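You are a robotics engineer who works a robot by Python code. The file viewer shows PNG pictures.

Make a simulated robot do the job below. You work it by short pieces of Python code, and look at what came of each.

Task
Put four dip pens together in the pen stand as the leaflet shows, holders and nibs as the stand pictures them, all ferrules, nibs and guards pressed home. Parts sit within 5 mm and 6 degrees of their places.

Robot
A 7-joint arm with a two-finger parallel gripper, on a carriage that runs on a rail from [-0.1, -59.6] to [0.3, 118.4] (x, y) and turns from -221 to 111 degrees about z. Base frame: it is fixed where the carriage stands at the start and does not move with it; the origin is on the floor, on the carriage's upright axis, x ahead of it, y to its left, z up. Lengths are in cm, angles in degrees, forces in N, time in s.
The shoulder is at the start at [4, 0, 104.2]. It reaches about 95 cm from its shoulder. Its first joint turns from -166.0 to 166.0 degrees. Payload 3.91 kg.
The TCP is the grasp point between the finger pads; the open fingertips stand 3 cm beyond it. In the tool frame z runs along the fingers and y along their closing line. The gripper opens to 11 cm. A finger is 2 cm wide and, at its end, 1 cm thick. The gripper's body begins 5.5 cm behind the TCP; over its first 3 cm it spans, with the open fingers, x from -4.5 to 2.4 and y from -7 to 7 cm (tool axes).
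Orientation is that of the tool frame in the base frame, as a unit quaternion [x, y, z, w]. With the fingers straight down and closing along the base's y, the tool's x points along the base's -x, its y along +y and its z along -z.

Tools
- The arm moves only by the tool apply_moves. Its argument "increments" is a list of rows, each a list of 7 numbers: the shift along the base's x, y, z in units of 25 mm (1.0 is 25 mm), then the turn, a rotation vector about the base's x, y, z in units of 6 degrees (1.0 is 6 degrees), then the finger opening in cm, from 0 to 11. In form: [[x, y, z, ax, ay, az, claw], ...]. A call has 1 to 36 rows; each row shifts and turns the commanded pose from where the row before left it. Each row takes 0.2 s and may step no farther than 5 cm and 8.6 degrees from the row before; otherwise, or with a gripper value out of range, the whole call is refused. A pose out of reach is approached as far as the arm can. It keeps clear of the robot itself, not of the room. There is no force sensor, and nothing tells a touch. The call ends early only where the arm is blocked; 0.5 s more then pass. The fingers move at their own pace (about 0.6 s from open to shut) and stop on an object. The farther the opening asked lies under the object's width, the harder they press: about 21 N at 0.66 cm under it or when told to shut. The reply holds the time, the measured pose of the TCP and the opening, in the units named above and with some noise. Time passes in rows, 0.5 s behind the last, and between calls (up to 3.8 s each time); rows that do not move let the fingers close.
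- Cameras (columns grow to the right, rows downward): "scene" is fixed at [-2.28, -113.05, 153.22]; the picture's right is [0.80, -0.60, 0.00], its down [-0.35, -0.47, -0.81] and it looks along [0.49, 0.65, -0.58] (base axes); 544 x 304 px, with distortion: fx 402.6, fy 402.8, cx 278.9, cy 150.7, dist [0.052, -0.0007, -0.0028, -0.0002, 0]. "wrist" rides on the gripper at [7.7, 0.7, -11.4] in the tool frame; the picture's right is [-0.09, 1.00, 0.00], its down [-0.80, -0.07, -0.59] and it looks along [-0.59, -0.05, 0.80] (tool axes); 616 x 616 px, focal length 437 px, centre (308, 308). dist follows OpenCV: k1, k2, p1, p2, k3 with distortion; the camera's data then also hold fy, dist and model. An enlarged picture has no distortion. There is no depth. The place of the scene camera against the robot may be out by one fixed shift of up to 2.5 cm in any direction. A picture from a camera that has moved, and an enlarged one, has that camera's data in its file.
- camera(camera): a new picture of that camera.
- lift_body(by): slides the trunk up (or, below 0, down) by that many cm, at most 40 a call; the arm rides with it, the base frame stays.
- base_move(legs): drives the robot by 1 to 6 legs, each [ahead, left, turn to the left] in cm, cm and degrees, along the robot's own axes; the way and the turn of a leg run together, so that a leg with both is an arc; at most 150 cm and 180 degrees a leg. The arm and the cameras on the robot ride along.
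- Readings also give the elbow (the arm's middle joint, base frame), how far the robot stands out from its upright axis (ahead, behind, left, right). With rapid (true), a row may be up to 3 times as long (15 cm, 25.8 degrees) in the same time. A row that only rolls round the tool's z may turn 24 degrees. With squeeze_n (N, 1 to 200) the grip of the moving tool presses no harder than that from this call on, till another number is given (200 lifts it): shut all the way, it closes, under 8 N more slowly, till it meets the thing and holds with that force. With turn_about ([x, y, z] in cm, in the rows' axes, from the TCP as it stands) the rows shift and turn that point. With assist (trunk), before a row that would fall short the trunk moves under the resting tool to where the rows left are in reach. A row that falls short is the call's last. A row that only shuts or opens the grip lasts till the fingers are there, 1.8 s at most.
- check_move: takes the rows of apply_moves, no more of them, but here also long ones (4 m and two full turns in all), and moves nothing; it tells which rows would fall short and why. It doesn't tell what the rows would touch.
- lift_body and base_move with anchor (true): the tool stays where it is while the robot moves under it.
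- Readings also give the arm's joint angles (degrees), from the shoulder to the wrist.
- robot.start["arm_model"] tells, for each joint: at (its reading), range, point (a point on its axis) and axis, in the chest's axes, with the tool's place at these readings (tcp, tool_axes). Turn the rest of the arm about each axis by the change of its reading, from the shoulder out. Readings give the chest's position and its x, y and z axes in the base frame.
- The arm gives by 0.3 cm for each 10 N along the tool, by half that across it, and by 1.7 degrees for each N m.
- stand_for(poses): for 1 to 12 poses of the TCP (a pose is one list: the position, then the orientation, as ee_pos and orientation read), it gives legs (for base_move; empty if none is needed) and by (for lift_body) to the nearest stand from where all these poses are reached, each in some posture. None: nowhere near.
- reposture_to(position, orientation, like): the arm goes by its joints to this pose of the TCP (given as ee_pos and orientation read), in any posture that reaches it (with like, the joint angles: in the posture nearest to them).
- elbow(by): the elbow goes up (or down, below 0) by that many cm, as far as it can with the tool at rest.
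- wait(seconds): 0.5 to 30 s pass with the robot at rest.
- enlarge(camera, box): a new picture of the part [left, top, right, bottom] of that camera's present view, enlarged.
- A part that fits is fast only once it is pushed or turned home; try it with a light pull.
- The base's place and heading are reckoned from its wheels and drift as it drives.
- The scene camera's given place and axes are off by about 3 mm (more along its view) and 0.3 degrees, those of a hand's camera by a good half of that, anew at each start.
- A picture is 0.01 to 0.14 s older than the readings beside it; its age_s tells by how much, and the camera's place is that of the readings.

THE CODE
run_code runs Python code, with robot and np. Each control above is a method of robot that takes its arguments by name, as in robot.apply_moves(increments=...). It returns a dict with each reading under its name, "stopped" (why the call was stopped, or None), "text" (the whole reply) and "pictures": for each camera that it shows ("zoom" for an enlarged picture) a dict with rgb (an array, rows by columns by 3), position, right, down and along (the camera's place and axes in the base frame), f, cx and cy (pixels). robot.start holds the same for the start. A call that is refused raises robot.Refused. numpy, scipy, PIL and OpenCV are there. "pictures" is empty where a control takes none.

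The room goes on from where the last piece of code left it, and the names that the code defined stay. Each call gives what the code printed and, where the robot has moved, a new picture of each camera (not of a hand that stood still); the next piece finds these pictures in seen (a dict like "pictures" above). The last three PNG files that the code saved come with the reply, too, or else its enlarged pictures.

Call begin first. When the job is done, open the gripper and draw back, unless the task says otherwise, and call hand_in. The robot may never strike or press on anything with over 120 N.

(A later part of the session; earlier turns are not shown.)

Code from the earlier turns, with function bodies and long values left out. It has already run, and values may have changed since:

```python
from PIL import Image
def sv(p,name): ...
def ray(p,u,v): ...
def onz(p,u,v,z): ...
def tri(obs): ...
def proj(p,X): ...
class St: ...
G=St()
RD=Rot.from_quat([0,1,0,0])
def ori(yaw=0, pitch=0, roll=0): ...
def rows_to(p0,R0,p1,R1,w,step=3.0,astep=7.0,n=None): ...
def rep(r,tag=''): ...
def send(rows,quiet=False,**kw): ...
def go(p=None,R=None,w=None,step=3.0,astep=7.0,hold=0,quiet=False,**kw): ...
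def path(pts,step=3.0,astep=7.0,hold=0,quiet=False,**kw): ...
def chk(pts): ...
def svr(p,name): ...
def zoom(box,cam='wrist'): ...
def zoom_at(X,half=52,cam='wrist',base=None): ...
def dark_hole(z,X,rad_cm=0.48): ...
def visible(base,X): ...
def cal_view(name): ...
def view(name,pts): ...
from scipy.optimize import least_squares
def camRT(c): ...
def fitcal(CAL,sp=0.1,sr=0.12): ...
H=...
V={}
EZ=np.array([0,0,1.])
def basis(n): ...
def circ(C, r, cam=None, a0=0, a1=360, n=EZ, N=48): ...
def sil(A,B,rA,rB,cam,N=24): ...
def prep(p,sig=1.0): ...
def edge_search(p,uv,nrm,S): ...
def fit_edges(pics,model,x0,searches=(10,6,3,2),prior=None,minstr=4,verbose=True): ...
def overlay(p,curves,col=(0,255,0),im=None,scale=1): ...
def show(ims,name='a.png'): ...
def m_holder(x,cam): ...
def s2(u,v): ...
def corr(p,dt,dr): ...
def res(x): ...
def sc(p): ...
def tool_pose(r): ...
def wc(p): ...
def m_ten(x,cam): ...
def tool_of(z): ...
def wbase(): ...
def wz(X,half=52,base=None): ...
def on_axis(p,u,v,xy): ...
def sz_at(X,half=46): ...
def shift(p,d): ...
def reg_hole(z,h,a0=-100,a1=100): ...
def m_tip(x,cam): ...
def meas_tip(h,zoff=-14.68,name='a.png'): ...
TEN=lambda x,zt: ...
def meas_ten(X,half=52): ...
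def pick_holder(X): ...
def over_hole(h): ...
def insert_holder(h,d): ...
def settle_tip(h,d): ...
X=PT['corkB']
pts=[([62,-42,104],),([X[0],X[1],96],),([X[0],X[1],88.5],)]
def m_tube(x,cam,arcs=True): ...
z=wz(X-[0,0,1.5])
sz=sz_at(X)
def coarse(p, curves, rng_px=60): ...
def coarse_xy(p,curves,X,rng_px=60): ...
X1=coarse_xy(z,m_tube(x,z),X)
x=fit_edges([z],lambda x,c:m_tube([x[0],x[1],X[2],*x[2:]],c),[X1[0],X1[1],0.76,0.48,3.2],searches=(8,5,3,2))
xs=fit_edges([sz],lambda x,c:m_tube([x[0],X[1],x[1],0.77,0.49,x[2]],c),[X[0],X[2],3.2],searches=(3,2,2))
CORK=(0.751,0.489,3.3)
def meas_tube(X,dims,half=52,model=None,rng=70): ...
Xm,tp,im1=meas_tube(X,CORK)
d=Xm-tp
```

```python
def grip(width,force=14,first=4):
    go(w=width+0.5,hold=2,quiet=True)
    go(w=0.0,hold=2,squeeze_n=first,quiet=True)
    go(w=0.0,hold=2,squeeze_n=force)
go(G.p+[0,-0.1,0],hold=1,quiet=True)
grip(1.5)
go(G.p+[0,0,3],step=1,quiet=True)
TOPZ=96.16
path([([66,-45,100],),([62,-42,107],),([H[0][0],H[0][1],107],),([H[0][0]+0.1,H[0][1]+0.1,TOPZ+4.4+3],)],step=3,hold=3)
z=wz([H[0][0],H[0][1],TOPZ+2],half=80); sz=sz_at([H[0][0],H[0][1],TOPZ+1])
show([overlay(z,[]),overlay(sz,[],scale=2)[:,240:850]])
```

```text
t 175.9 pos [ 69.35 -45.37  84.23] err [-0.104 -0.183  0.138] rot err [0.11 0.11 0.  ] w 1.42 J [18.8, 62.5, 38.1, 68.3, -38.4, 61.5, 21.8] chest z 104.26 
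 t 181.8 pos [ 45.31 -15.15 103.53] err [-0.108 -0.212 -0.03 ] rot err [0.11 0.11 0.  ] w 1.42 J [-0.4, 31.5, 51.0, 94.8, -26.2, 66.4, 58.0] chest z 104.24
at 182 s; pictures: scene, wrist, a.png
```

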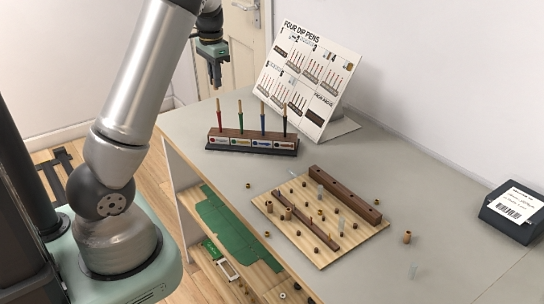

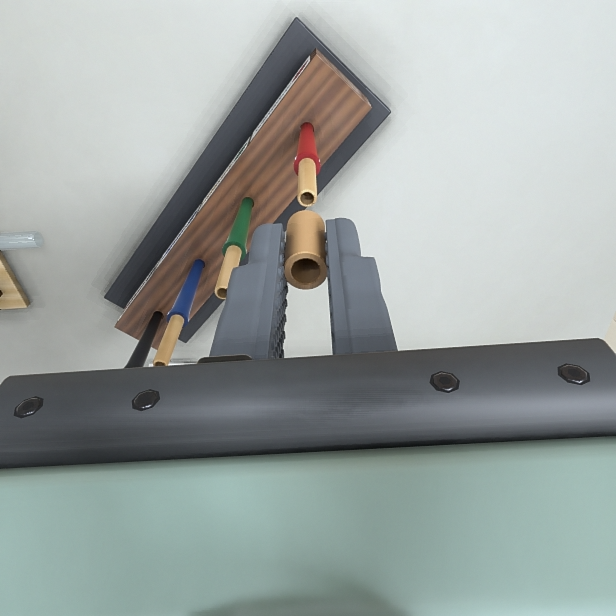

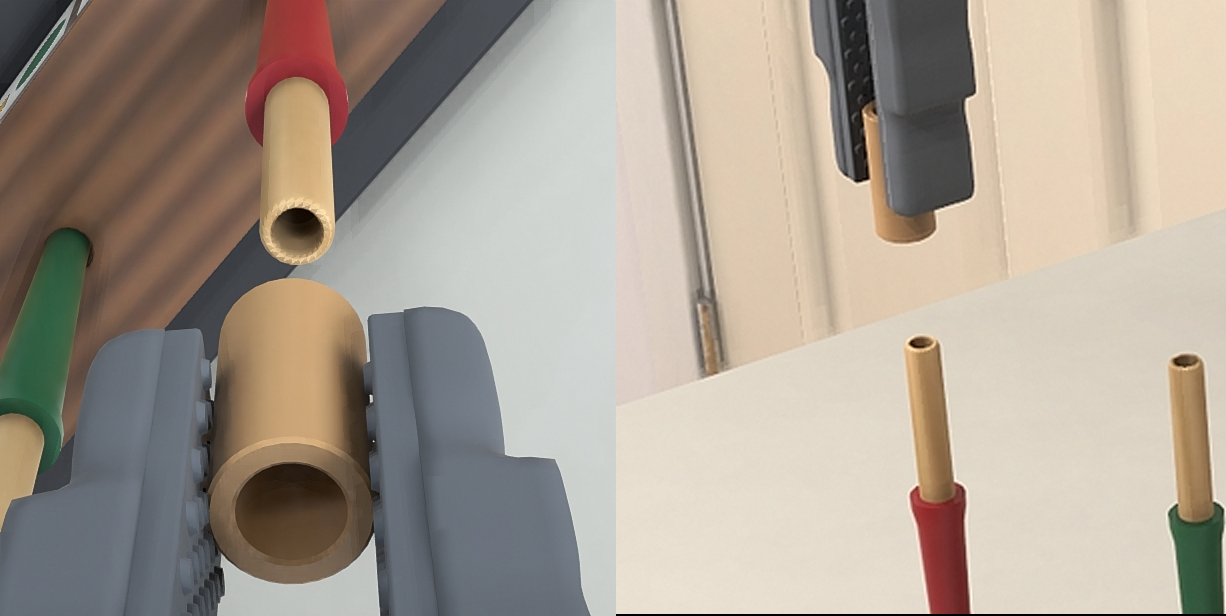

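```python
def lat_dir(p,X):
    d=np.array(X)-p['position']; d[2]=0; d/=np.linalg.norm(d); return np.array([d[1],-d[0],0])   # toward picture right
def m_ten_w(T,lean,cam,top=True,smax=0.2):
    B=T+np.array([lean[0],lean[1],-4.4])
    cs=sil(B+(T-B)*0.07,T+(B-T)*smax/4.4,0.452,0.452,cam)+[circ(B,0.452,cam,-70,70,N=20),circ(B,0.72,cam,85,125,N=10),circ(B,0.72,cam,-125,-85,N=10)]
    if top: cs+=[circ(T-0.04*EZ,0.288,cam,-70,70,N=20)]
    return cs
def m_ten_s(T,lean,cam,L=4.0):
    B=T+np.array([lean[0],lean[1],-4.4])
    return sil(T+(B-T)*L/4.4,T-0.25*EZ,0.452,0.452,cam)+[circ(T-0.03*EZ,0.3,cam,0,360,N=20)]
def fit_scene(sz,model,X0,rng=10,searches=(2,2,1.5)):
    s,du,dv=coarse(sz,model(X0,sz),rng); u,v=proj(sz,X0)
    o,dd=ray(sz,u+du,v+dv); X1=o+dd*np.linalg.norm(X0-o); l=lat_dir(sz,X1)
    x=fit_edges([sz],lambda x,c:model(X1+x[0]*l+x[1]*EZ,c),[0,0],searches=searches,minstr=2,prior=lambda x:np.array(x)/0.3,verbose=False)
    return X1+x[0]*l+x[1]*EZ
def combine(z,sz,Bw,Tw,Bs,Ts,ss=0.3,dz_sig=0.12):
    ub,ut=proj(z,Bw),proj(z,Tw); vb,vt=proj(sz,Bs),proj(sz,Ts); k=z['f']/2590
    def res(x):
        T,B,s=x[:3],x[3:6],x[6:9]
        return np.r_[(proj(z,B+s)-ub)/(1.5*k),(proj(z,T+s)-ut)/(1.5*k),(proj(sz,B)-vb)/[ss,2*ss],(proj(sz,T)-vt)/[ss,2*ss],s/0.15,(T[2]-Tw[2])/0.06,((B+s)[2]-Bw[2])/dz_sig]
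    r=least_squares(res,np.r_[Tw,Bw,0,0,0]); x=r.x
    print('wrist d',Bw-Tw,'| scene lat %.3f dz %.3f'%((Bs-Ts)@lat_dir(sz,Ts),(Bs-Ts)[2]),'| joint d',x[3:6]-x[:3],'T',x[:3],'chi %.1f'%(2*r.cost))
    return x[3:6]-x[:3]
def m_cork_held(B,tilt,cam,R):
    n=R.apply([np.sin(tilt),0,-np.cos(tilt)]); T=B+3.3*n; ro,ri=CORK[:2]
    return sil(B+0.15*n,B+0.9*n,ro,ro,cam,N=10)+[circ(T-0.03*n,ri,cam,0,360,n=n,N=40),circ(T-0.04*n,ro-0.01,cam,125,235,n=n,N=16),circ(B+0.04*n,ro,cam,-70,70,n=n,N=20)]
def m_cork_s(B,cam):
    a,b=sil(B+0.12*EZ,B+0.45*EZ,0.751,0.751,cam,N=6); 
    return [a,b,circ(B+0.02*EZ,0.735,cam,-75,75,N=20)]
LEAN={}
def meas_cork(i,zoff=-4.4,top=True,name='a.png'):
    T0=np.array([H[i][0],H[i][1],TOPZ])
    z=wz(T0+[0,0,1.5 if top else 0],half=70); sz=sz_at(T0+[0,0,0.5]); tp,tR=tool_of(z)
    B0=tp+tR.apply([0,0,-zoff]); B0=coarse_xy(z,m_cork_held(B0,0,z,tR),B0,40)
    xb=fit_edges([z],lambda x,c:m_cork_held(x[:3],x[3],c,tR),np.r_[B0,0],searches=(8,5,3,2),prior=lambda x:[(x[2]-B0[2])/0.03,x[3]/0.02],verbose=False)
    if top:
        T1=coarse_xy(z,m_ten_w(T0,[0,0],z),T0,50)
        xt=fit_edges([z],lambda x,c:m_ten_w(np.r_[x[:2],TOPZ],x[2:],c),[T1[0],T1[1],0,0],searches=(8,5,3,2),prior=lambda x:x[2:]/0.05,verbose=False); LEAN[i]=xt[2:]
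        cw=m_ten_w(np.r_[xt[:2],TOPZ],xt[2:],z)
    else:
        mm=lambda T,c:m_ten_w(T,LEAN[i],c,top=False,smax=1.5)
        T1=coarse_xy(z,mm(T0,z),T0,50)
        xt=fit_edges([z],lambda x,c:mm(np.r_[x,TOPZ],c),T1[:2],searches=(6,4,2),verbose=False); cw=mm(np.r_[xt[:2],TOPZ],z)
    Tw=np.r_[xt[:2],TOPZ]; Bw=xb[:3]
    Ts=fit_scene(sz,lambda X,c:m_ten_s(X,LEAN[i],c),T0); Bs=fit_scene(sz,m_cork_s,Ts+Bw-Tw,rng=6)
    print('held in tool',tR.inv().apply(Bw-tp),'tilt %.1f'%np.degrees(xb[3]),'lean',LEAN[i])
    d=combine(z,sz,Bw,Tw,Bs,Ts)
    u,v=proj(sz,T0).astype(int)
    im=overlay(sz,m_ten_s(Ts,LEAN[i],sz)+m_cork_s(Bs,sz),scale=3); 
    show([overlay(z,cw+m_cork_held(Bw,xb[3],z,tR)),im[max(0,3*v-340):3*v+276,3*u-200:3*u+200]],name)
    return d
d=meas_cork(0)
go(G.p-[d[0],d[1],d[2]-0.8],step=1,hold=3)
d=meas_cork(0,top=False,name='b.png')
```

```text
held in tool [0.081 0.008 4.378] tilt 0.1 lean [ 0.033 -0.006]
wrist d [-0.011 -0.046  2.967] | scene lat -0.057 dz 3.085 | joint d [-0.091 -0.04   3.157] T [ 45.349 -14.964  96.178] chi 2.3
 t 183.1 pos [ 45.41 -15.1  101.15] err [-0.099 -0.202 -0.053] rot err [0.11 0.11 0.  ] w 1.42 J [-1.3, 33.0, 49.6, 96.6, -27.5, 63.4, 58.9] chest z 104.24 
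held in tool [0.12  0.015 4.283] tilt 0.4 lean [ 0.033 -0.006]
wrist d [-0.007 -0.021  0.663] | scene lat -0.026 dz 0.459 | joint d [ 0.014 -0.022  0.573] T [ 45.422 -14.758  96.249] chi 20.3
at 183 s; pictures: scene, wrist, a.png, b.png
```

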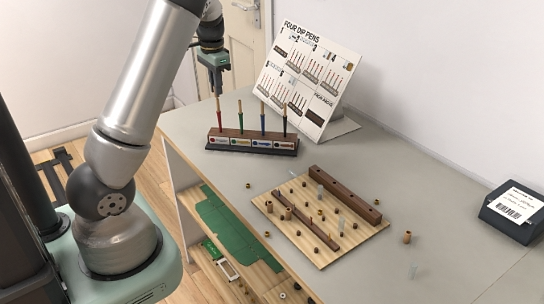

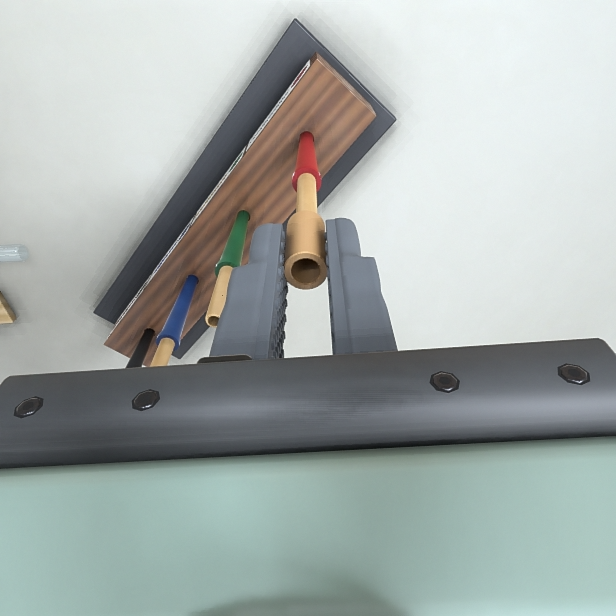

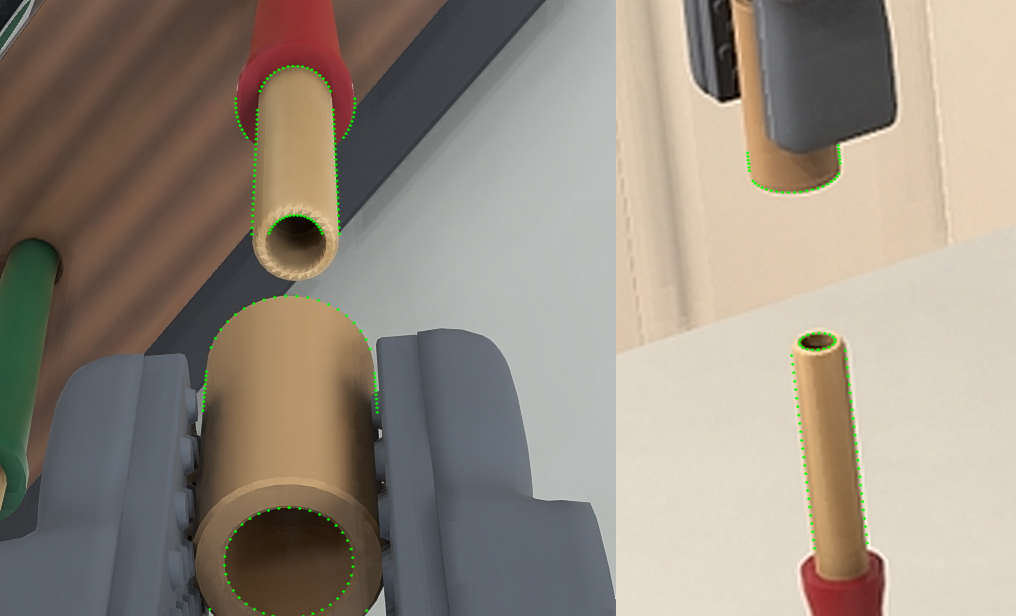

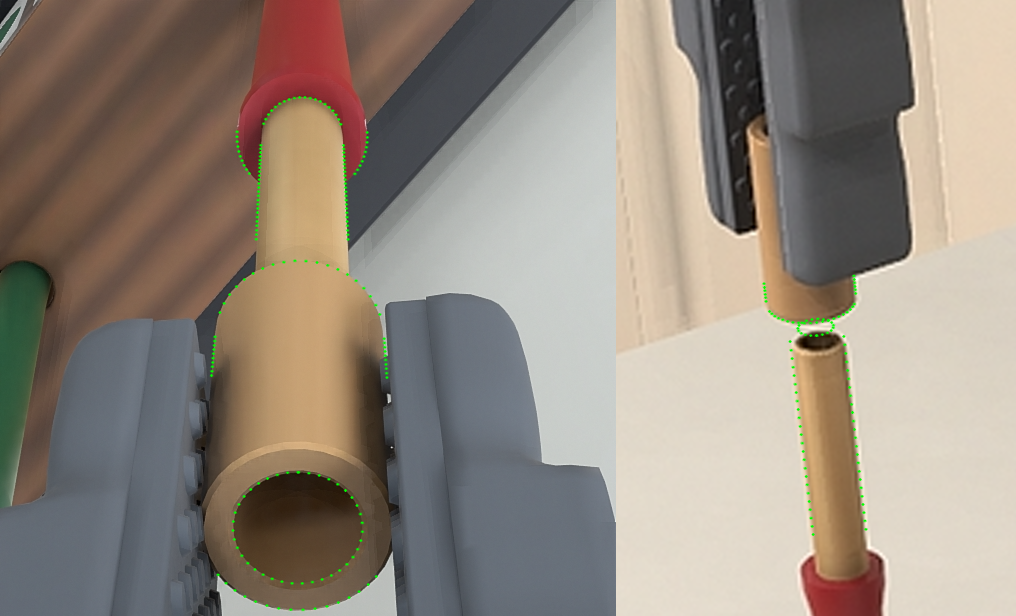

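```python
go(hold=1,squeeze_n=6,quiet=True)
go(G.p+[0.02,0.02,-2.0],step=0.25,hold=2)
def look(i,zc,name='a.png',half=70):
    T0=np.array([H[i][0],H[i][1],zc])
    z=wz(T0,half=half); sz=sz_at(T0); u,v=proj(sz,T0).astype(int)
    im=overlay(sz,[],scale=3)
    show([overlay(z,[]),im[max(0,3*v-308):3*v+308,3*u-200:3*u+200]],name); return z,sz
_=look(0,TOPZ)
```

```text
t 185.9 pos [ 45.41 -15.01  99.21] err [-0.119 -0.132  0.007] rot err [0.11 0.11 0.  ] w 1.44 J [-2.2, 34.3, 48.3, 97.9, -28.6, 61.0, 59.7] chest z 104.24
at 186 s; pictures: scene, wrist, a.png
```

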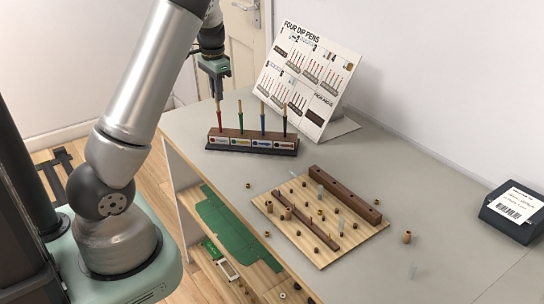

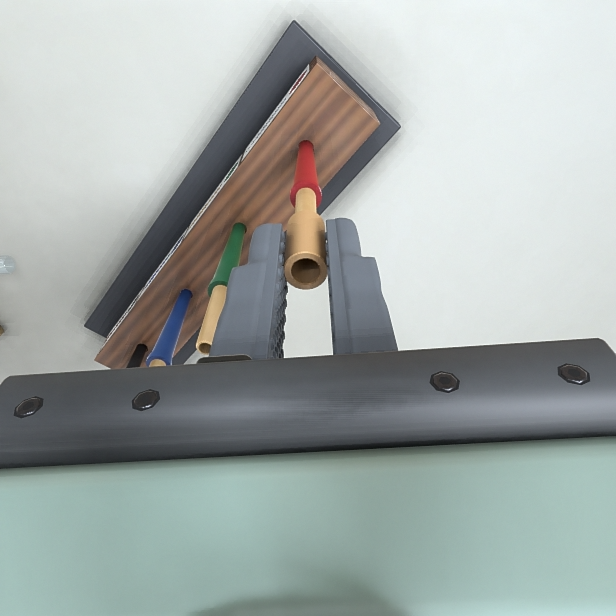

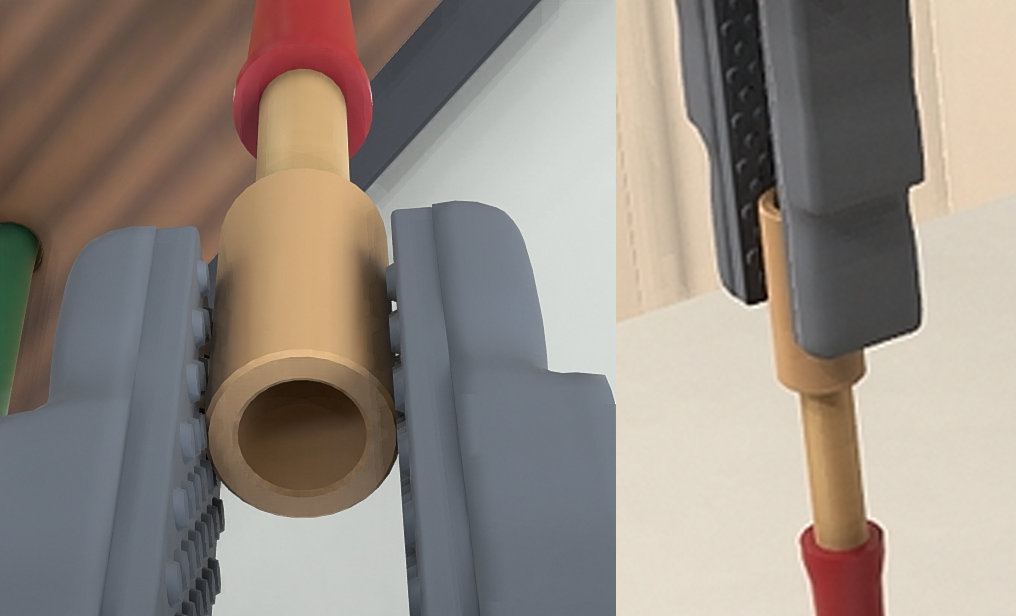

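```python
go(G.p+[0,0,-3.3],step=0.3,hold=2)
_=look(0,TOPZ-2.5)
go(w=3.0,hold=4,quiet=True,squeeze_n=20)
go(G.p+[0,0,6],step=1.5,hold=3)
_=look(0,TOPZ-2.2,'b.png',half=52)
```

```text
t 188.6 pos [ 45.48 -15.23  96.08] err [-0.049 -0.352  0.177] rot err [0.11 0.11 0.  ] w 1.44 J [-2.8, 36.8, 47.2, 100.0, -31.3, 57.3, 61.8] chest z 104.39 
 t 191.5 pos [ 45.61 -15.17 101.96] err [ 0.081 -0.292  0.057] rot err [0.11 0.11 0.23] w 3.03 J [-1.3, 32.4, 49.5, 95.9, -26.7, 64.2, 58.3] chest z 104.39
at 192 s; pictures: scene, wrist, a.png, b.png
```

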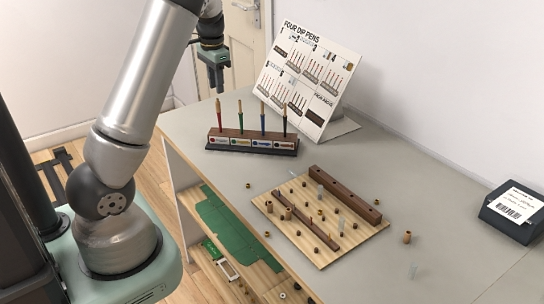

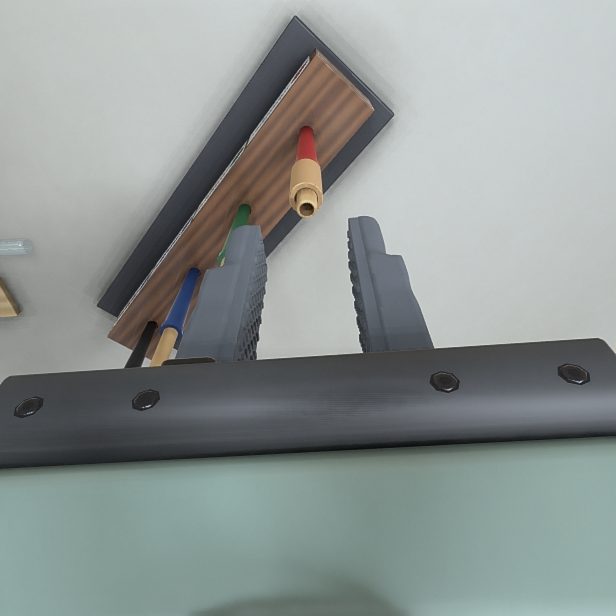

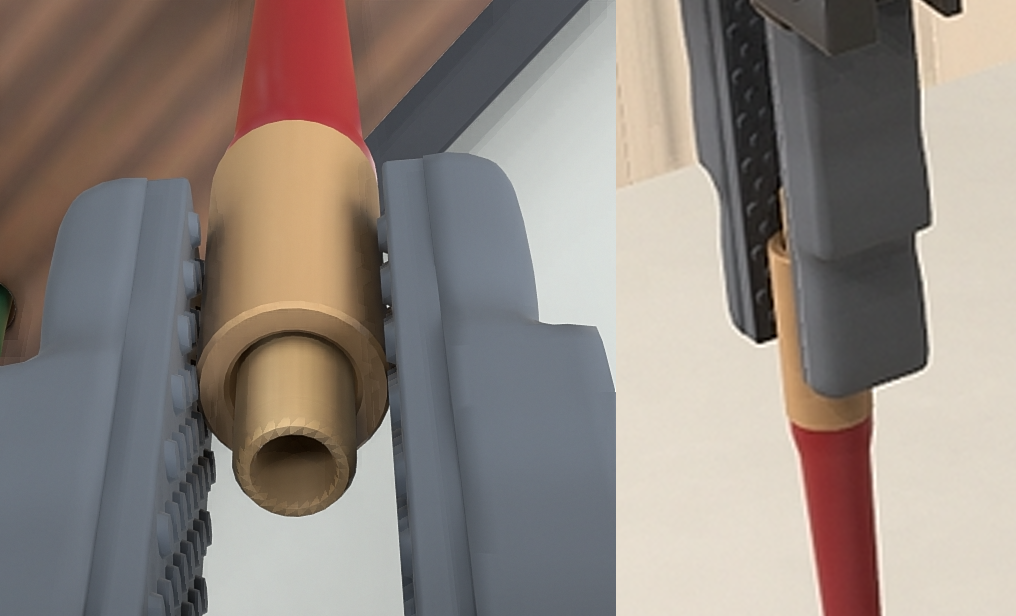

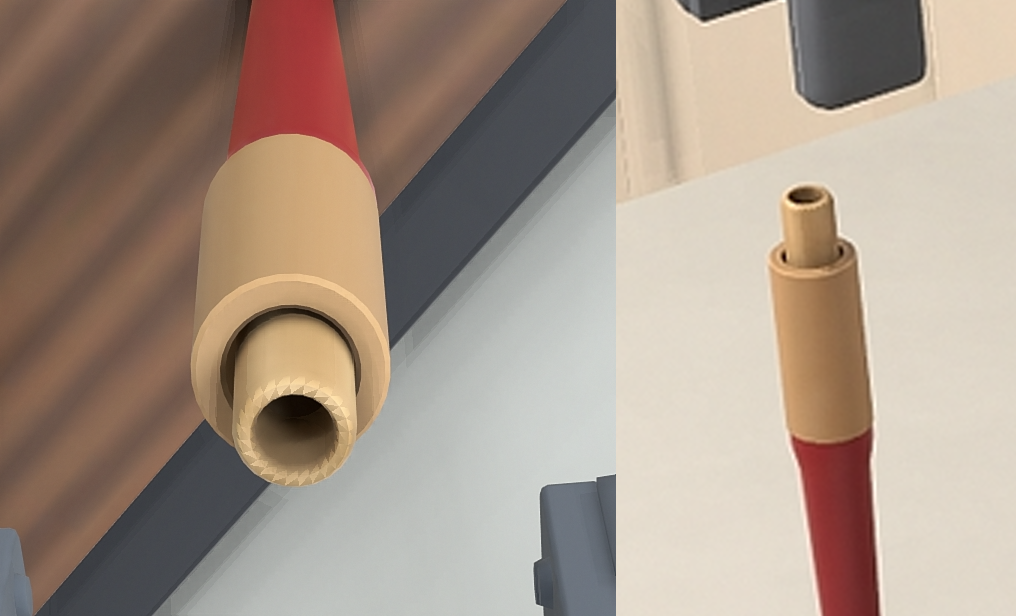

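```python
SAFE=106.0
def travel(p,R=None,w=None,via=None):
    pts=[]
    if G.p[2]<SAFE: pts.append(([G.p[0],G.p[1],SAFE],None,None))
    pts+=[([p[0],p[1],max(SAFE,p[2])],R,w),(p,R,w)]
    return path(pts,step=3.5,hold=3)
def pick_tube(X,dims,depth,hover=4.2,w=3.0,R=RD,model=None,force=14,do_grip=True):
    X=np.array(X,float); zg=X[2]-depth+3.0
    travel([X[0],X[1],zg+hover],R,w)
    Xm,tp,im1=meas_tube(X,dims,model=model); d=Xm-tp; print('offset',d)
    show(im1,'c.png'); assert np.linalg.norm(d[:2])<0.7
    go(G.p+[d[0],d[1],-0.8],hold=1,quiet=True)
    go(G.p+[0,0,zg-tp[2]+0.8],step=1,hold=3)
    Xm,tp,im2=meas_tube(Xm,dims,model=model); d=Xm-tp; print('offset',d)
    show([im1,im2],'c.png'); assert np.linalg.norm(d[:2])<0.45
    if np.linalg.norm(d[:2])>0.06: go(G.p+[0.8*d[0],0.8*d[1],0],hold=1,quiet=True)
    if do_grip:
        grip(2*dims[0],force); assert abs(G.last['gripper_width']-2*dims[0]+0.08)<0.2
        go(G.p+[0,0,3],step=1,quiet=True)
TS={}
def meas_cork(i,zoff=-4.4,top=True,name='a.png'):
    T0=np.array([H[i][0],H[i][1],TOPZ])
    z=wz(T0+[0,0,2.2 if top else 0],half=75); sz=sz_at(T0+[0,0,0.5]); tp,tR=tool_of(z)
    B0=tp+tR.apply([0,0,-zoff]); B0=coarse_xy(z,m_cork_held(B0,0,z,tR),B0,40)
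    xb=fit_edges([z],lambda x,c:m_cork_held(x[:3],x[3],c,tR),np.r_[B0,0],searches=(8,5,3,2),prior=lambda x:[(x[2]-B0[2])/0.03,x[3]/0.02],verbose=False)
    if top:
        T1=coarse_xy(z,m_ten_w(T0,[0,0],z),T0,50)
        xt=fit_edges([z],lambda x,c:m_ten_w(np.r_[x[:2],TOPZ],x[2:],c),[T1[0],T1[1],0,0],searches=(8,5,3,2),prior=lambda x:x[2:]/0.05,verbose=False); LEAN[i]=xt[2:]
        cw=m_ten_w(np.r_[xt[:2],TOPZ],xt[2:],z)
        TS[i]=fit_scene(sz,lambda X,c:m_ten_s(X,LEAN[i],c),T0,rng=6)
    else:
        mm=lambda T,c:m_ten_w(T,LEAN[i],c,top=False,smax=1.5)
        T1=coarse_xy(z,mm(T0,z),T0,50)
        xt=fit_edges([z],lambda x,c:mm(np.r_[x,TOPZ],c),T1[:2],searches=(6,4,2),verbose=False); cw=mm(np.r_[xt[:2],TOPZ],z)
    Tw=np.r_[xt[:2],TOPZ]; Bw=xb[:3]; Ts=TS[i]
    Bs=fit_scene(sz,m_cork_s,Ts+Bw-Tw,rng=4)
    print('held in tool',tR.inv().apply(Bw-tp),'tilt %.1f'%np.degrees(xb[3]),'lean',LEAN[i])
    d=combine(z,sz,Bw,Tw,Bs,Ts)
    u,v=proj(sz,T0).astype(int)
    im=overlay(sz,m_ten_s(Ts,LEAN[i],sz)+m_cork_s(Bs,sz),scale=3); 
    show([overlay(z,cw+m_cork_held(Bw,xb[3],z,tR)),im[max(0,3*v-340):3*v+276,3*u-200:3*u+200]],name)
    return d
def align_cork(i):
    travel([H[i][0]+0.1,H[i][1]+0.15,TOPZ+4.4+3],RD)
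    d=meas_cork(i); assert np.linalg.norm(d[:2])<0.7
    go(G.p-[d[0],d[1],d[2]-0.8],step=1,hold=3,quiet=True)
    d=meas_cork(i,top=False,name='b.png')
    for k in range(3):
        if np.linalg.norm(d[:2])<0.06: break
        assert np.linalg.norm(d[:2])<0.4
        go(G.p-[0.8*d[0],0.8*d[1],0.05],hold=2,quiet=True); d=meas_cork(i,top=False,name='b.png')
    return d
pick_tube([59.4,-77.55,83.13],CORK,1.9)
d=align_cork(1)
```

```text
t 197.6 pos [ 59.12 -77.91  88.4 ] err [-0.28 -0.36 -0.03] rot err [0.   0.11 0.23] w 3.03 J [50.3, 55.6, 37.0, 73.8, -34.2, 61.8, -9.3] chest z 104.35 
fit [ 59.261 -77.437] med|r| 0.42 n 120/120
offset [ 0.173  0.481 -5.249]
 t 199.7 pos [ 59.4  -77.41  84.37] err [-0.173 -0.341  0.089] rot err [0.   0.11 0.23] w 3.03 J [49.4, 59.0, 36.2, 74.4, -36.4, 58.3, -7.5] chest z 104.38 
fit [ 59.351 -77.29 ] med|r| 0.30 n 118/120
offset [-0.1   -0.066 -1.24 ]
 t 203.3 pos [ 59.36 -77.48  84.48] err [-0.133 -0.358  0.199] rot err [0.   0.11 0.23] w 1.35 J [49.5, 58.9, 36.2, 74.4, -36.4, 58.3, -7.6] chest z 104.38 
 t 209.7 pos [ 50.07 -20.07 103.66] err [-0.156 -0.374  0.1  ] rot err [0.   0.11 0.23] w 1.35 J [5.2, 33.1, 50.1, 92.2, -26.8, 67.5, 50.8] chest z 104.37 
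held in tool [0.072 0.014 4.442] tilt 0.3 lean [0.023 0.01 ]
wrist d [-0.19  -0.009  3.116] | scene lat -0.139 dz 3.009 | joint d [-0.161 -0.011  3.045] T [ 50.131 -19.881  96.181] chi 0.6
held in tool [0.07  0.014 4.443] tilt 0.3 lean [0.023 0.01 ]
wrist d [-0.044  0.047  0.745] | scene lat -0.058 dz 0.671 | joint d [-0.033  0.046  0.714] T [ 50.147 -19.854  96.166] chi 0.3
at 211 s; pictures: scene, wrist, c.png, a.png, b.png
```

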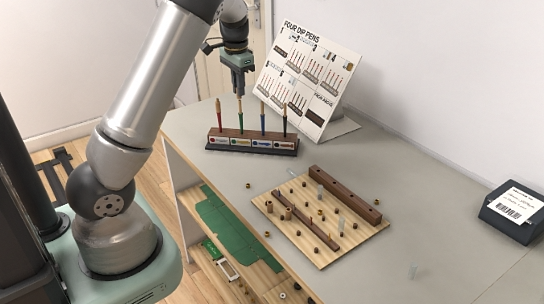

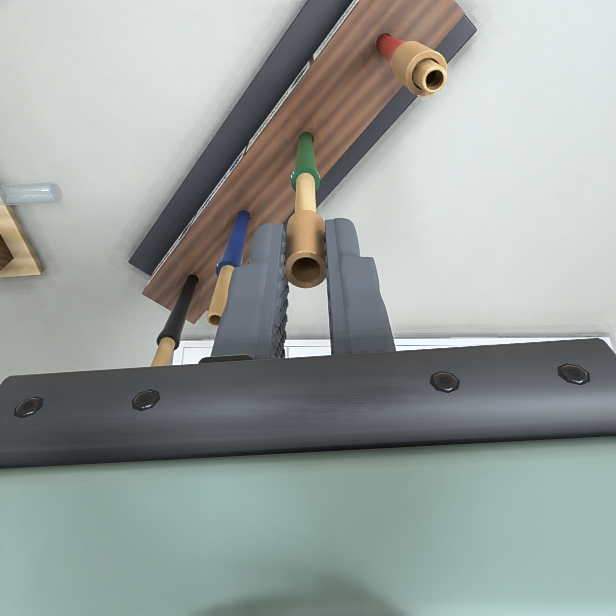

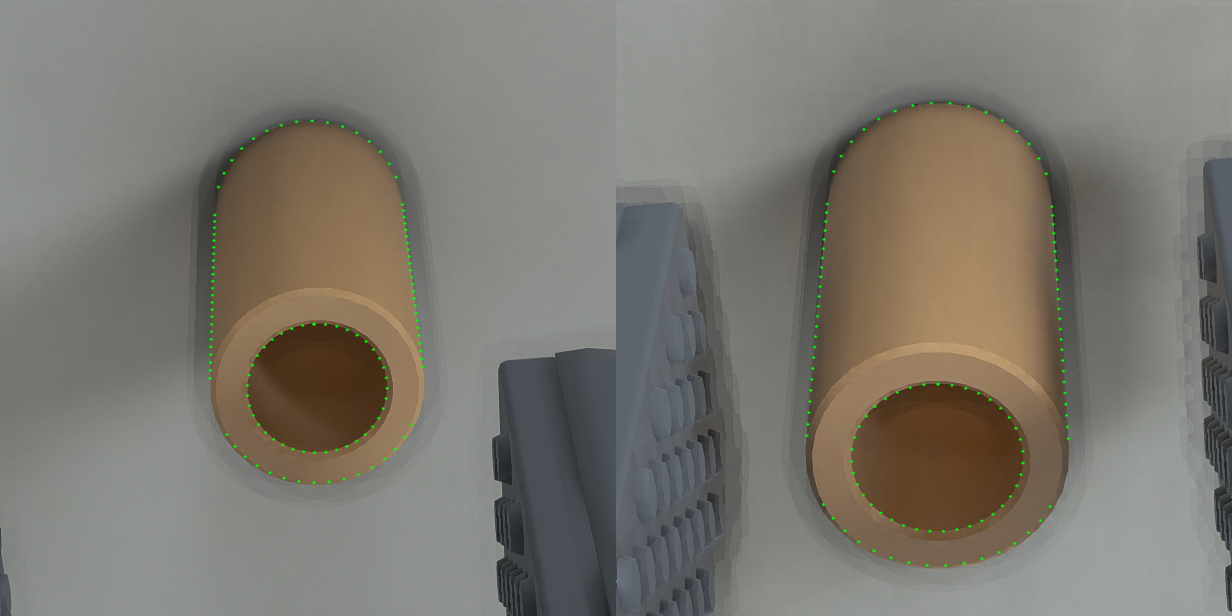

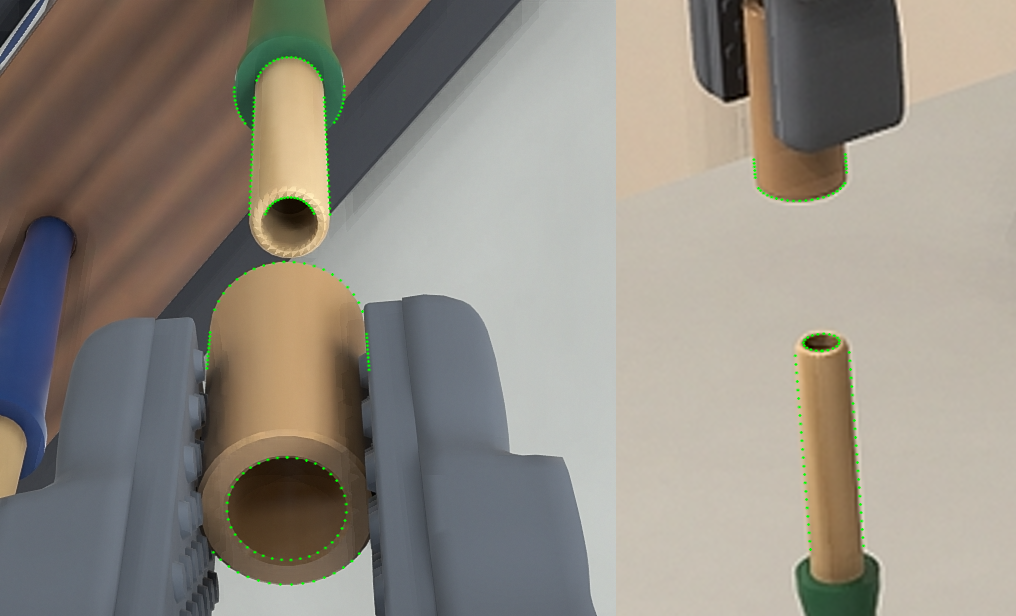

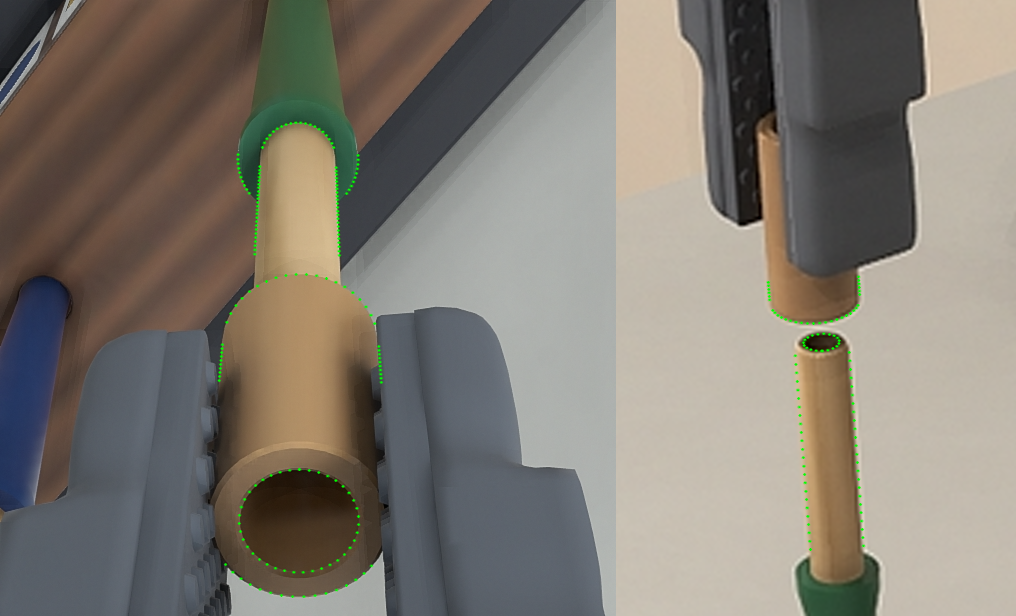

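```python
def held_cork(zoff):
    z=wz(G.p+[0,0,-2.5],half=60); tp,tR=tool_of(z); B0=tp+tR.apply([0,0,-zoff]); B0=coarse_xy(z,m_cork_held(B0,0,z,tR),B0,40)
    return proj(z,B0)/z['f']*2590-np.array([z['cx'],z['cy']])/z['f']*2590
def insert_cork(i,d,zoff=-4.4):
    go(hold=1,squeeze_n=6,quiet=True)
    u0=held_cork(zoff)
    go(G.p-[0.7*d[0],0.7*d[1],0.2],quiet=True)
    go(G.p+[0,0,-(d[2]-0.2)-0.9],step=0.25,hold=2)
    u1=held_cork(zoff); print('slip px',u1-u0)
    if np.linalg.norm(u1-u0)>12:
        look(i,TOPZ); raise Exception('slipped')
    go(G.p+[0,0,-3.65],step=0.3,hold=2)
    go(w=3.0,hold=4,quiet=True,squeeze_n=20)
    go(G.p+[0,0,6],step=1.5,hold=3,quiet=True)
    look(i,TOPZ-2.2,'a.png',half=52)
insert_cork(1,d)
print('peg',tri([(V['B'],432.5,76),(V['C'],452,128),(V['F'],61,49)]),tri([(V['B'],338.5,85),(V['C'],315,141)]))
print('nib tips',tri([(V['C'],322,240),(V['B'],343,153)]))
```

```text
t 213.8 pos [ 50.26 -20.01  99.61] err [-0.15  -0.293 -0.091] rot err [0.   0.   0.23] w 1.37 J [3.9, 35.6, 47.7, 94.7, -28.8, 62.7, 52.0] chest z 104.37 
slip px [2.308 2.308]
 t 216.9 pos [ 50.34 -19.97  96.1 ] err [-0.07  -0.253  0.049] rot err [0.   0.   0.23] w 1.37 J [2.5, 37.9, 45.5, 96.9, -30.7, 58.5, 53.4] chest z 104.37 
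peg (array([ 39.999, -47.997,  81.345]), [0.116, 0.087, 0.048]) (array([ 40.188, -54.525,  80.865]), [0.088, 0.088])
nib tips (array([ 44.15 , -54.537,  83.654]), [0.082, 0.082])
at 220 s; pictures: scene, wrist, a.png
```

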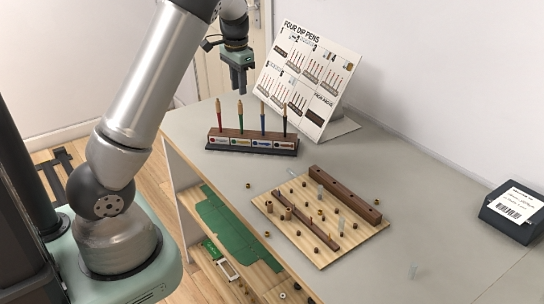

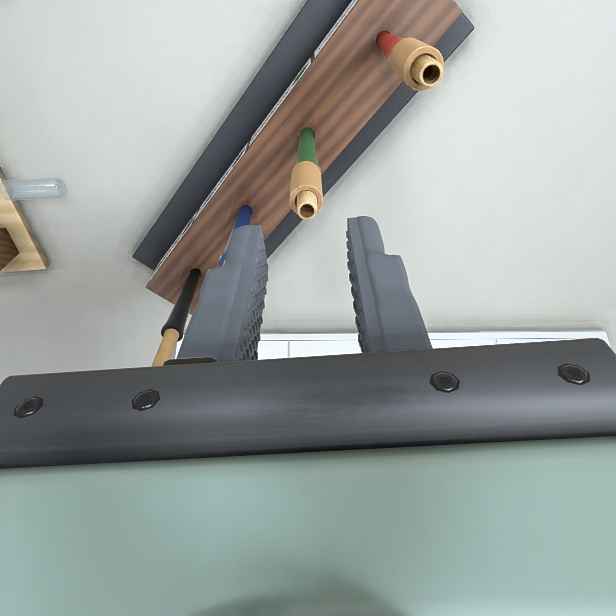

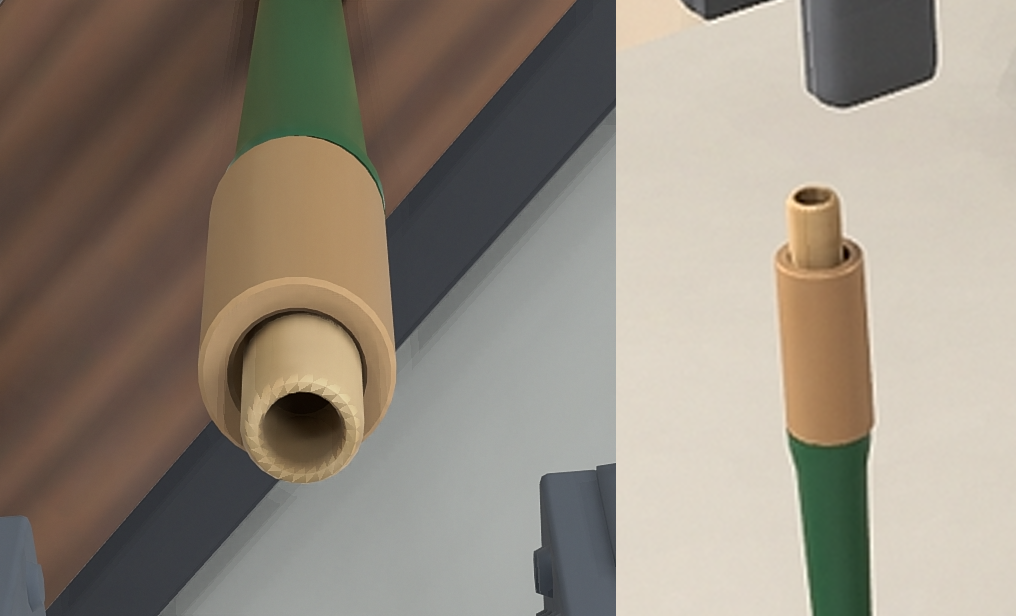

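```python
pick_tube([39.05,-50.4,83.93],CORK,1.75,w=2.6)
def align_cork(i,zoff=-4.4):
    travel([H[i][0]+0.1,H[i][1]+0.25,TOPZ-zoff+3],RD)
    d=meas_cork(i,zoff); assert np.linalg.norm(d[:2])<0.7
    go(G.p-[d[0],d[1],d[2]-0.8],step=1,hold=3,quiet=True)
    d=meas_cork(i,zoff,top=False,name='b.png')
    for k in range(3):
        if np.linalg.norm(d[:2])<0.06: break
        assert np.linalg.norm(d[:2])<0.4
        go(G.p-[0.8*d[0],0.8*d[1],0.05],hold=2,quiet=True); d=meas_cork(i,zoff,top=False,name='b.png')
    return d
d=align_cork(2,-4.55)
```

```text
t 223.9 pos [ 38.94 -50.72  89.25] err [-0.11 -0.32 -0.13] rot err [0.11 0.   0.23] w 2.54 J [42.0, 20.9, 39.2, 134.4, -25.1, 31.6, 17.0] chest z 104.31 
fit [ 39.167 -50.36 ] med|r| 0.34 n 113/120
offset [ 0.125  0.213 -5.494]
 t 226.1 pos [ 38.94 -50.49  85.2 ] err [-0.235 -0.303  0.064] rot err [0.11 0.   0.23] w 2.54 J [35.9, 26.8, 32.9, 135.2, -33.8, 25.7, 25.1] chest z 104.35 
fit [ 39.112 -50.4  ] med|r| 0.37 n 98/120
offset [ 0.157  0.042 -1.377]
 t 229.5 pos [ 39.11 -50.5   85.23] err [-0.19  -0.347  0.094] rot err [0.11 0.   0.23] w 1.36 J [35.8, 26.9, 32.8, 134.9, -33.8, 25.9, 25.1] chest z 104.35 
 t 234.4 pos [ 54.74 -24.72 103.77] err [-0.294 -0.316  0.06 ] rot err [0.11 0.   0.11] w 1.36 J [9.1, 35.8, 48.5, 87.2, -27.8, 69.5, 43.7] chest z 104.35 
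held in tool [0.054 0.013 4.51 ] tilt 0.4 lean [ 0.006 -0.006]
wrist d [-0.271  0.106  3.267] | scene lat -0.221 dz 3.111 | joint d [-0.199  0.099  3.105] T [ 54.929 -24.694  96.176] chi 1.2
held in tool [0.053 0.012 4.517] tilt 0.3 lean [ 0.006 -0.006]
wrist d [ 0.05  -0.031  0.778] | scene lat 0.034 dz 0.785 | joint d [ 0.02  -0.029  0.845] T [ 54.943 -24.676  96.168] chi 0.9
at 236 s; pictures: scene, wrist, c.png, a.png, b.png
```

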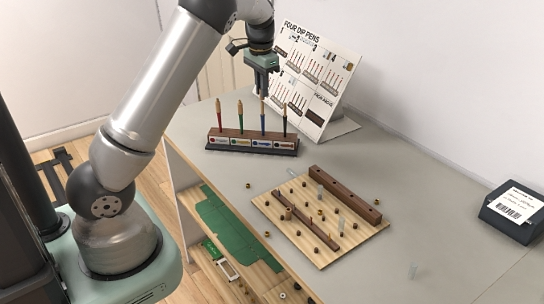

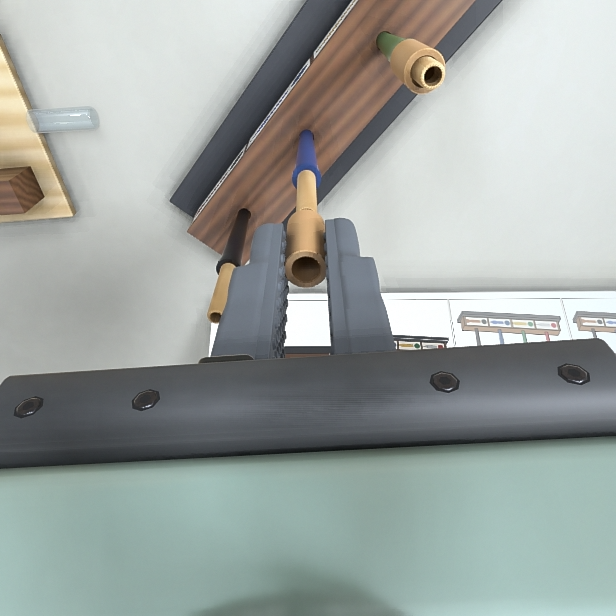

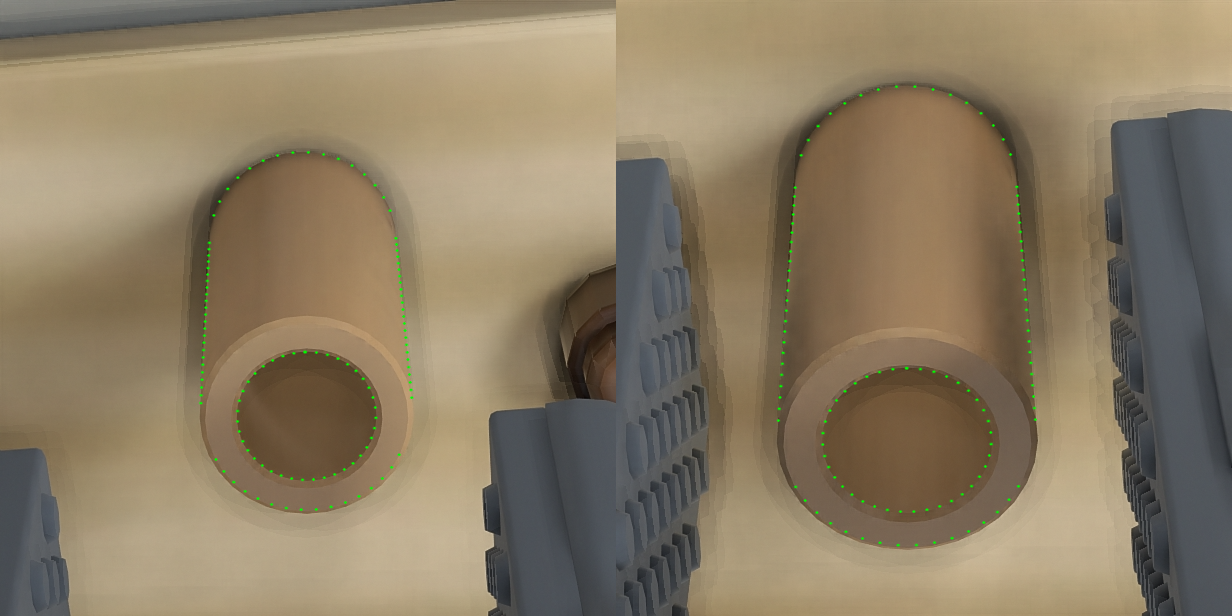

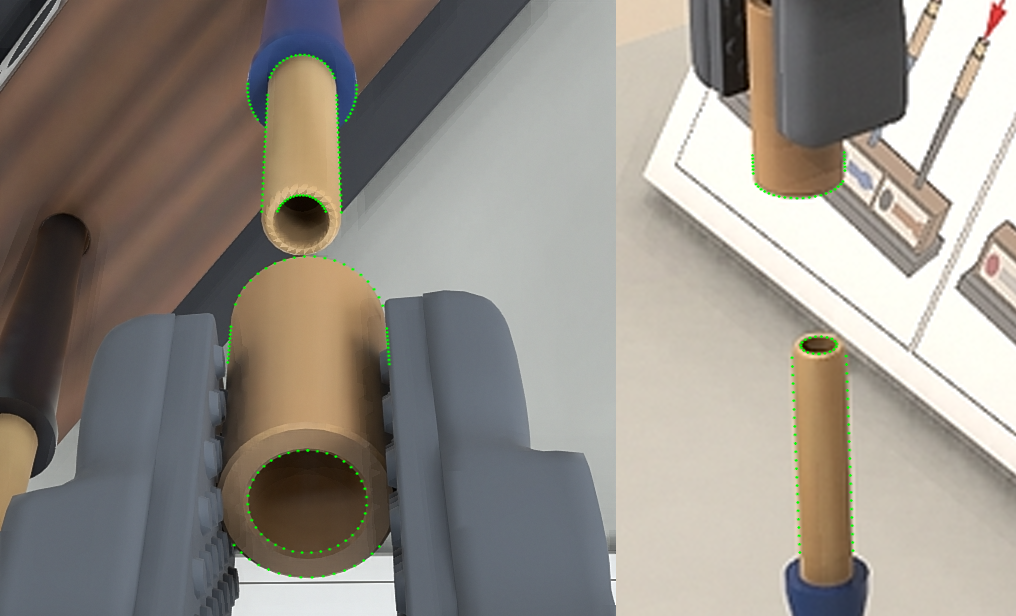

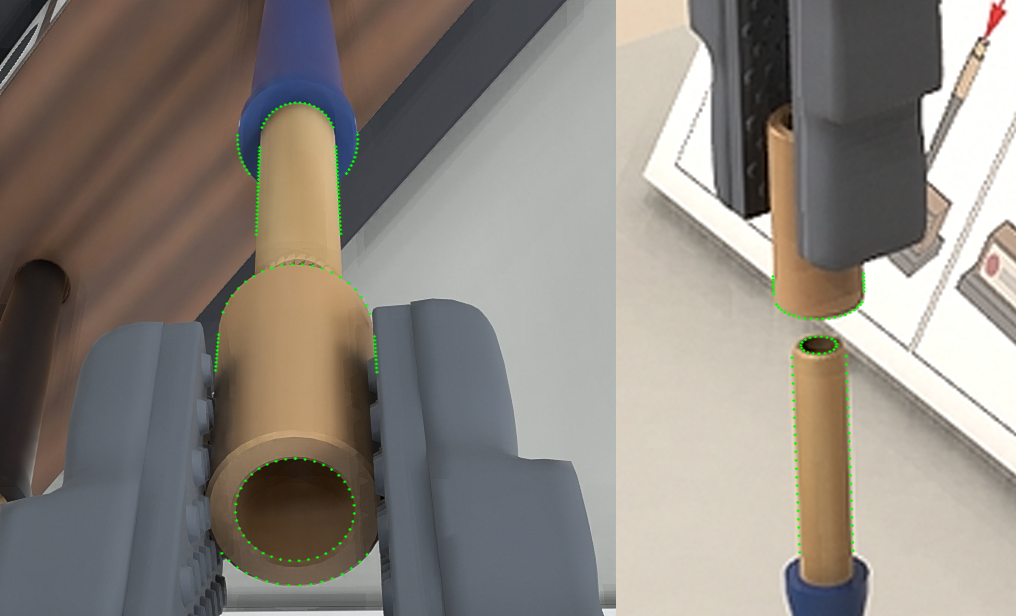

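```python
insert_cork(2,d,-4.55)
import shutil; shutil.copy('a.png','keep.png')
pick_tube([41.3,-55.25,83.93],CORK,1.75,w=2.6)
d=align_cork(3,-4.55)
Image.open('keep.png').save('a.png')
```

```text
t 238.7 pos [ 54.97 -24.8   99.67] err [-0.25  -0.317  0.01 ] rot err [0.11 0.   0.23] w 1.39 J [8.9, 38.7, 47.6, 90.0, -30.5, 65.0, 45.5] chest z 104.29 
slip px [-4.616 -0.   ]
 t 241.8 pos [ 54.96 -24.68  95.96] err [-0.26  -0.197 -0.05 ] rot err [0.11 0.   0.23] w 1.39 J [7.8, 40.9, 45.5, 92.0, -32.2, 60.8, 46.7] chest z 104.29 
 t 248.8 pos [ 40.92 -55.58  89.29] err [-0.38 -0.33 -0.09] rot err [ 0.11 -0.11 -0.11] w 2.56 J [49.8, 25.2, 41.3, 129.3, -29.1, 34.8, 13.2] chest z 104.16 
fit [ 41.102 -55.246] med|r| 0.44 n 119/120
offset [ 0.197  0.279 -5.334]
 t 250.9 pos [ 41.07 -55.43  85.43] err [-0.427 -0.459  0.134] rot err [ 0.11 -0.11 -0.11] w 2.56 J [43.8, 30.0, 34.9, 129.8, -35.1, 29.5, 18.8] chest z 104.16 
fit [ 41.298 -55.157] med|r| 0.68 n 115/120
offset [ 0.078  0.082 -1.502]
 t 254.5 pos [ 41.15 -55.35  85.37] err [-0.409 -0.445  0.074] rot err [ 0.11 -0.11 -0.11] w 1.39 J [43.7, 30.0, 34.9, 129.7, -35.1, 29.6, 18.9] chest z 104.16 
 t 259.7 pos [ 59.68 -29.52 103.86] err [-0.162 -0.308  0.15 ] rot err [ 0.11 -0.11 -0.11] w 1.38 J [12.6, 40.1, 48.1, 79.5, -29.9, 73.3, 37.2] chest z 104.23 
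held in tool [0.083 0.022 4.583] tilt 0.5 lean [ 0.028 -0.005]
wrist d [-0.085  0.036  3.184] | scene lat -0.068 dz 3.125 | joint d [-0.065  0.033  3.144] T [ 59.794 -29.517  96.175] chi 0.2
held in tool [0.064 0.018 4.632] tilt 0.4 lean [ 0.028 -0.005]
wrist d [-0.118 -0.018  0.748] | scene lat -0.072 dz 0.652 | joint d [-0.095 -0.019  0.691] T [ 59.806 -29.492  96.154] chi 0.7
held in tool [0.066 0.018 4.628] tilt 0.4 lean [ 0.028 -0.005]
wrist d [-0.02  -0.087  0.717] | scene lat 0.033 dz 0.658 | joint d [-0.017 -0.086  0.703] T [ 59.783 -29.524  96.171] chi 0.5
held in tool [0.065 0.019 4.624] tilt 0.4 lean [ 0.028 -0.005]
wrist d [-0.049  0.069  0.635] | scene lat -0.079 dz 0.553 | joint d [-0.037  0.069  0.6  ] T [ 59.788 -29.515  96.165] chi 0.7
held in tool [0.069 0.019 4.617] tilt 0.4 lean [ 0.028 -0.005]
wrist d [ 0.006 -0.069  0.483] | scene lat 0.035 dz 0.475 | joint d [-0.001 -0.068  0.493] T [ 59.799 -29.502  96.16 ] chi 1.5
at 263 s; pictures: scene, wrist, c.png, b.png, a.png
```

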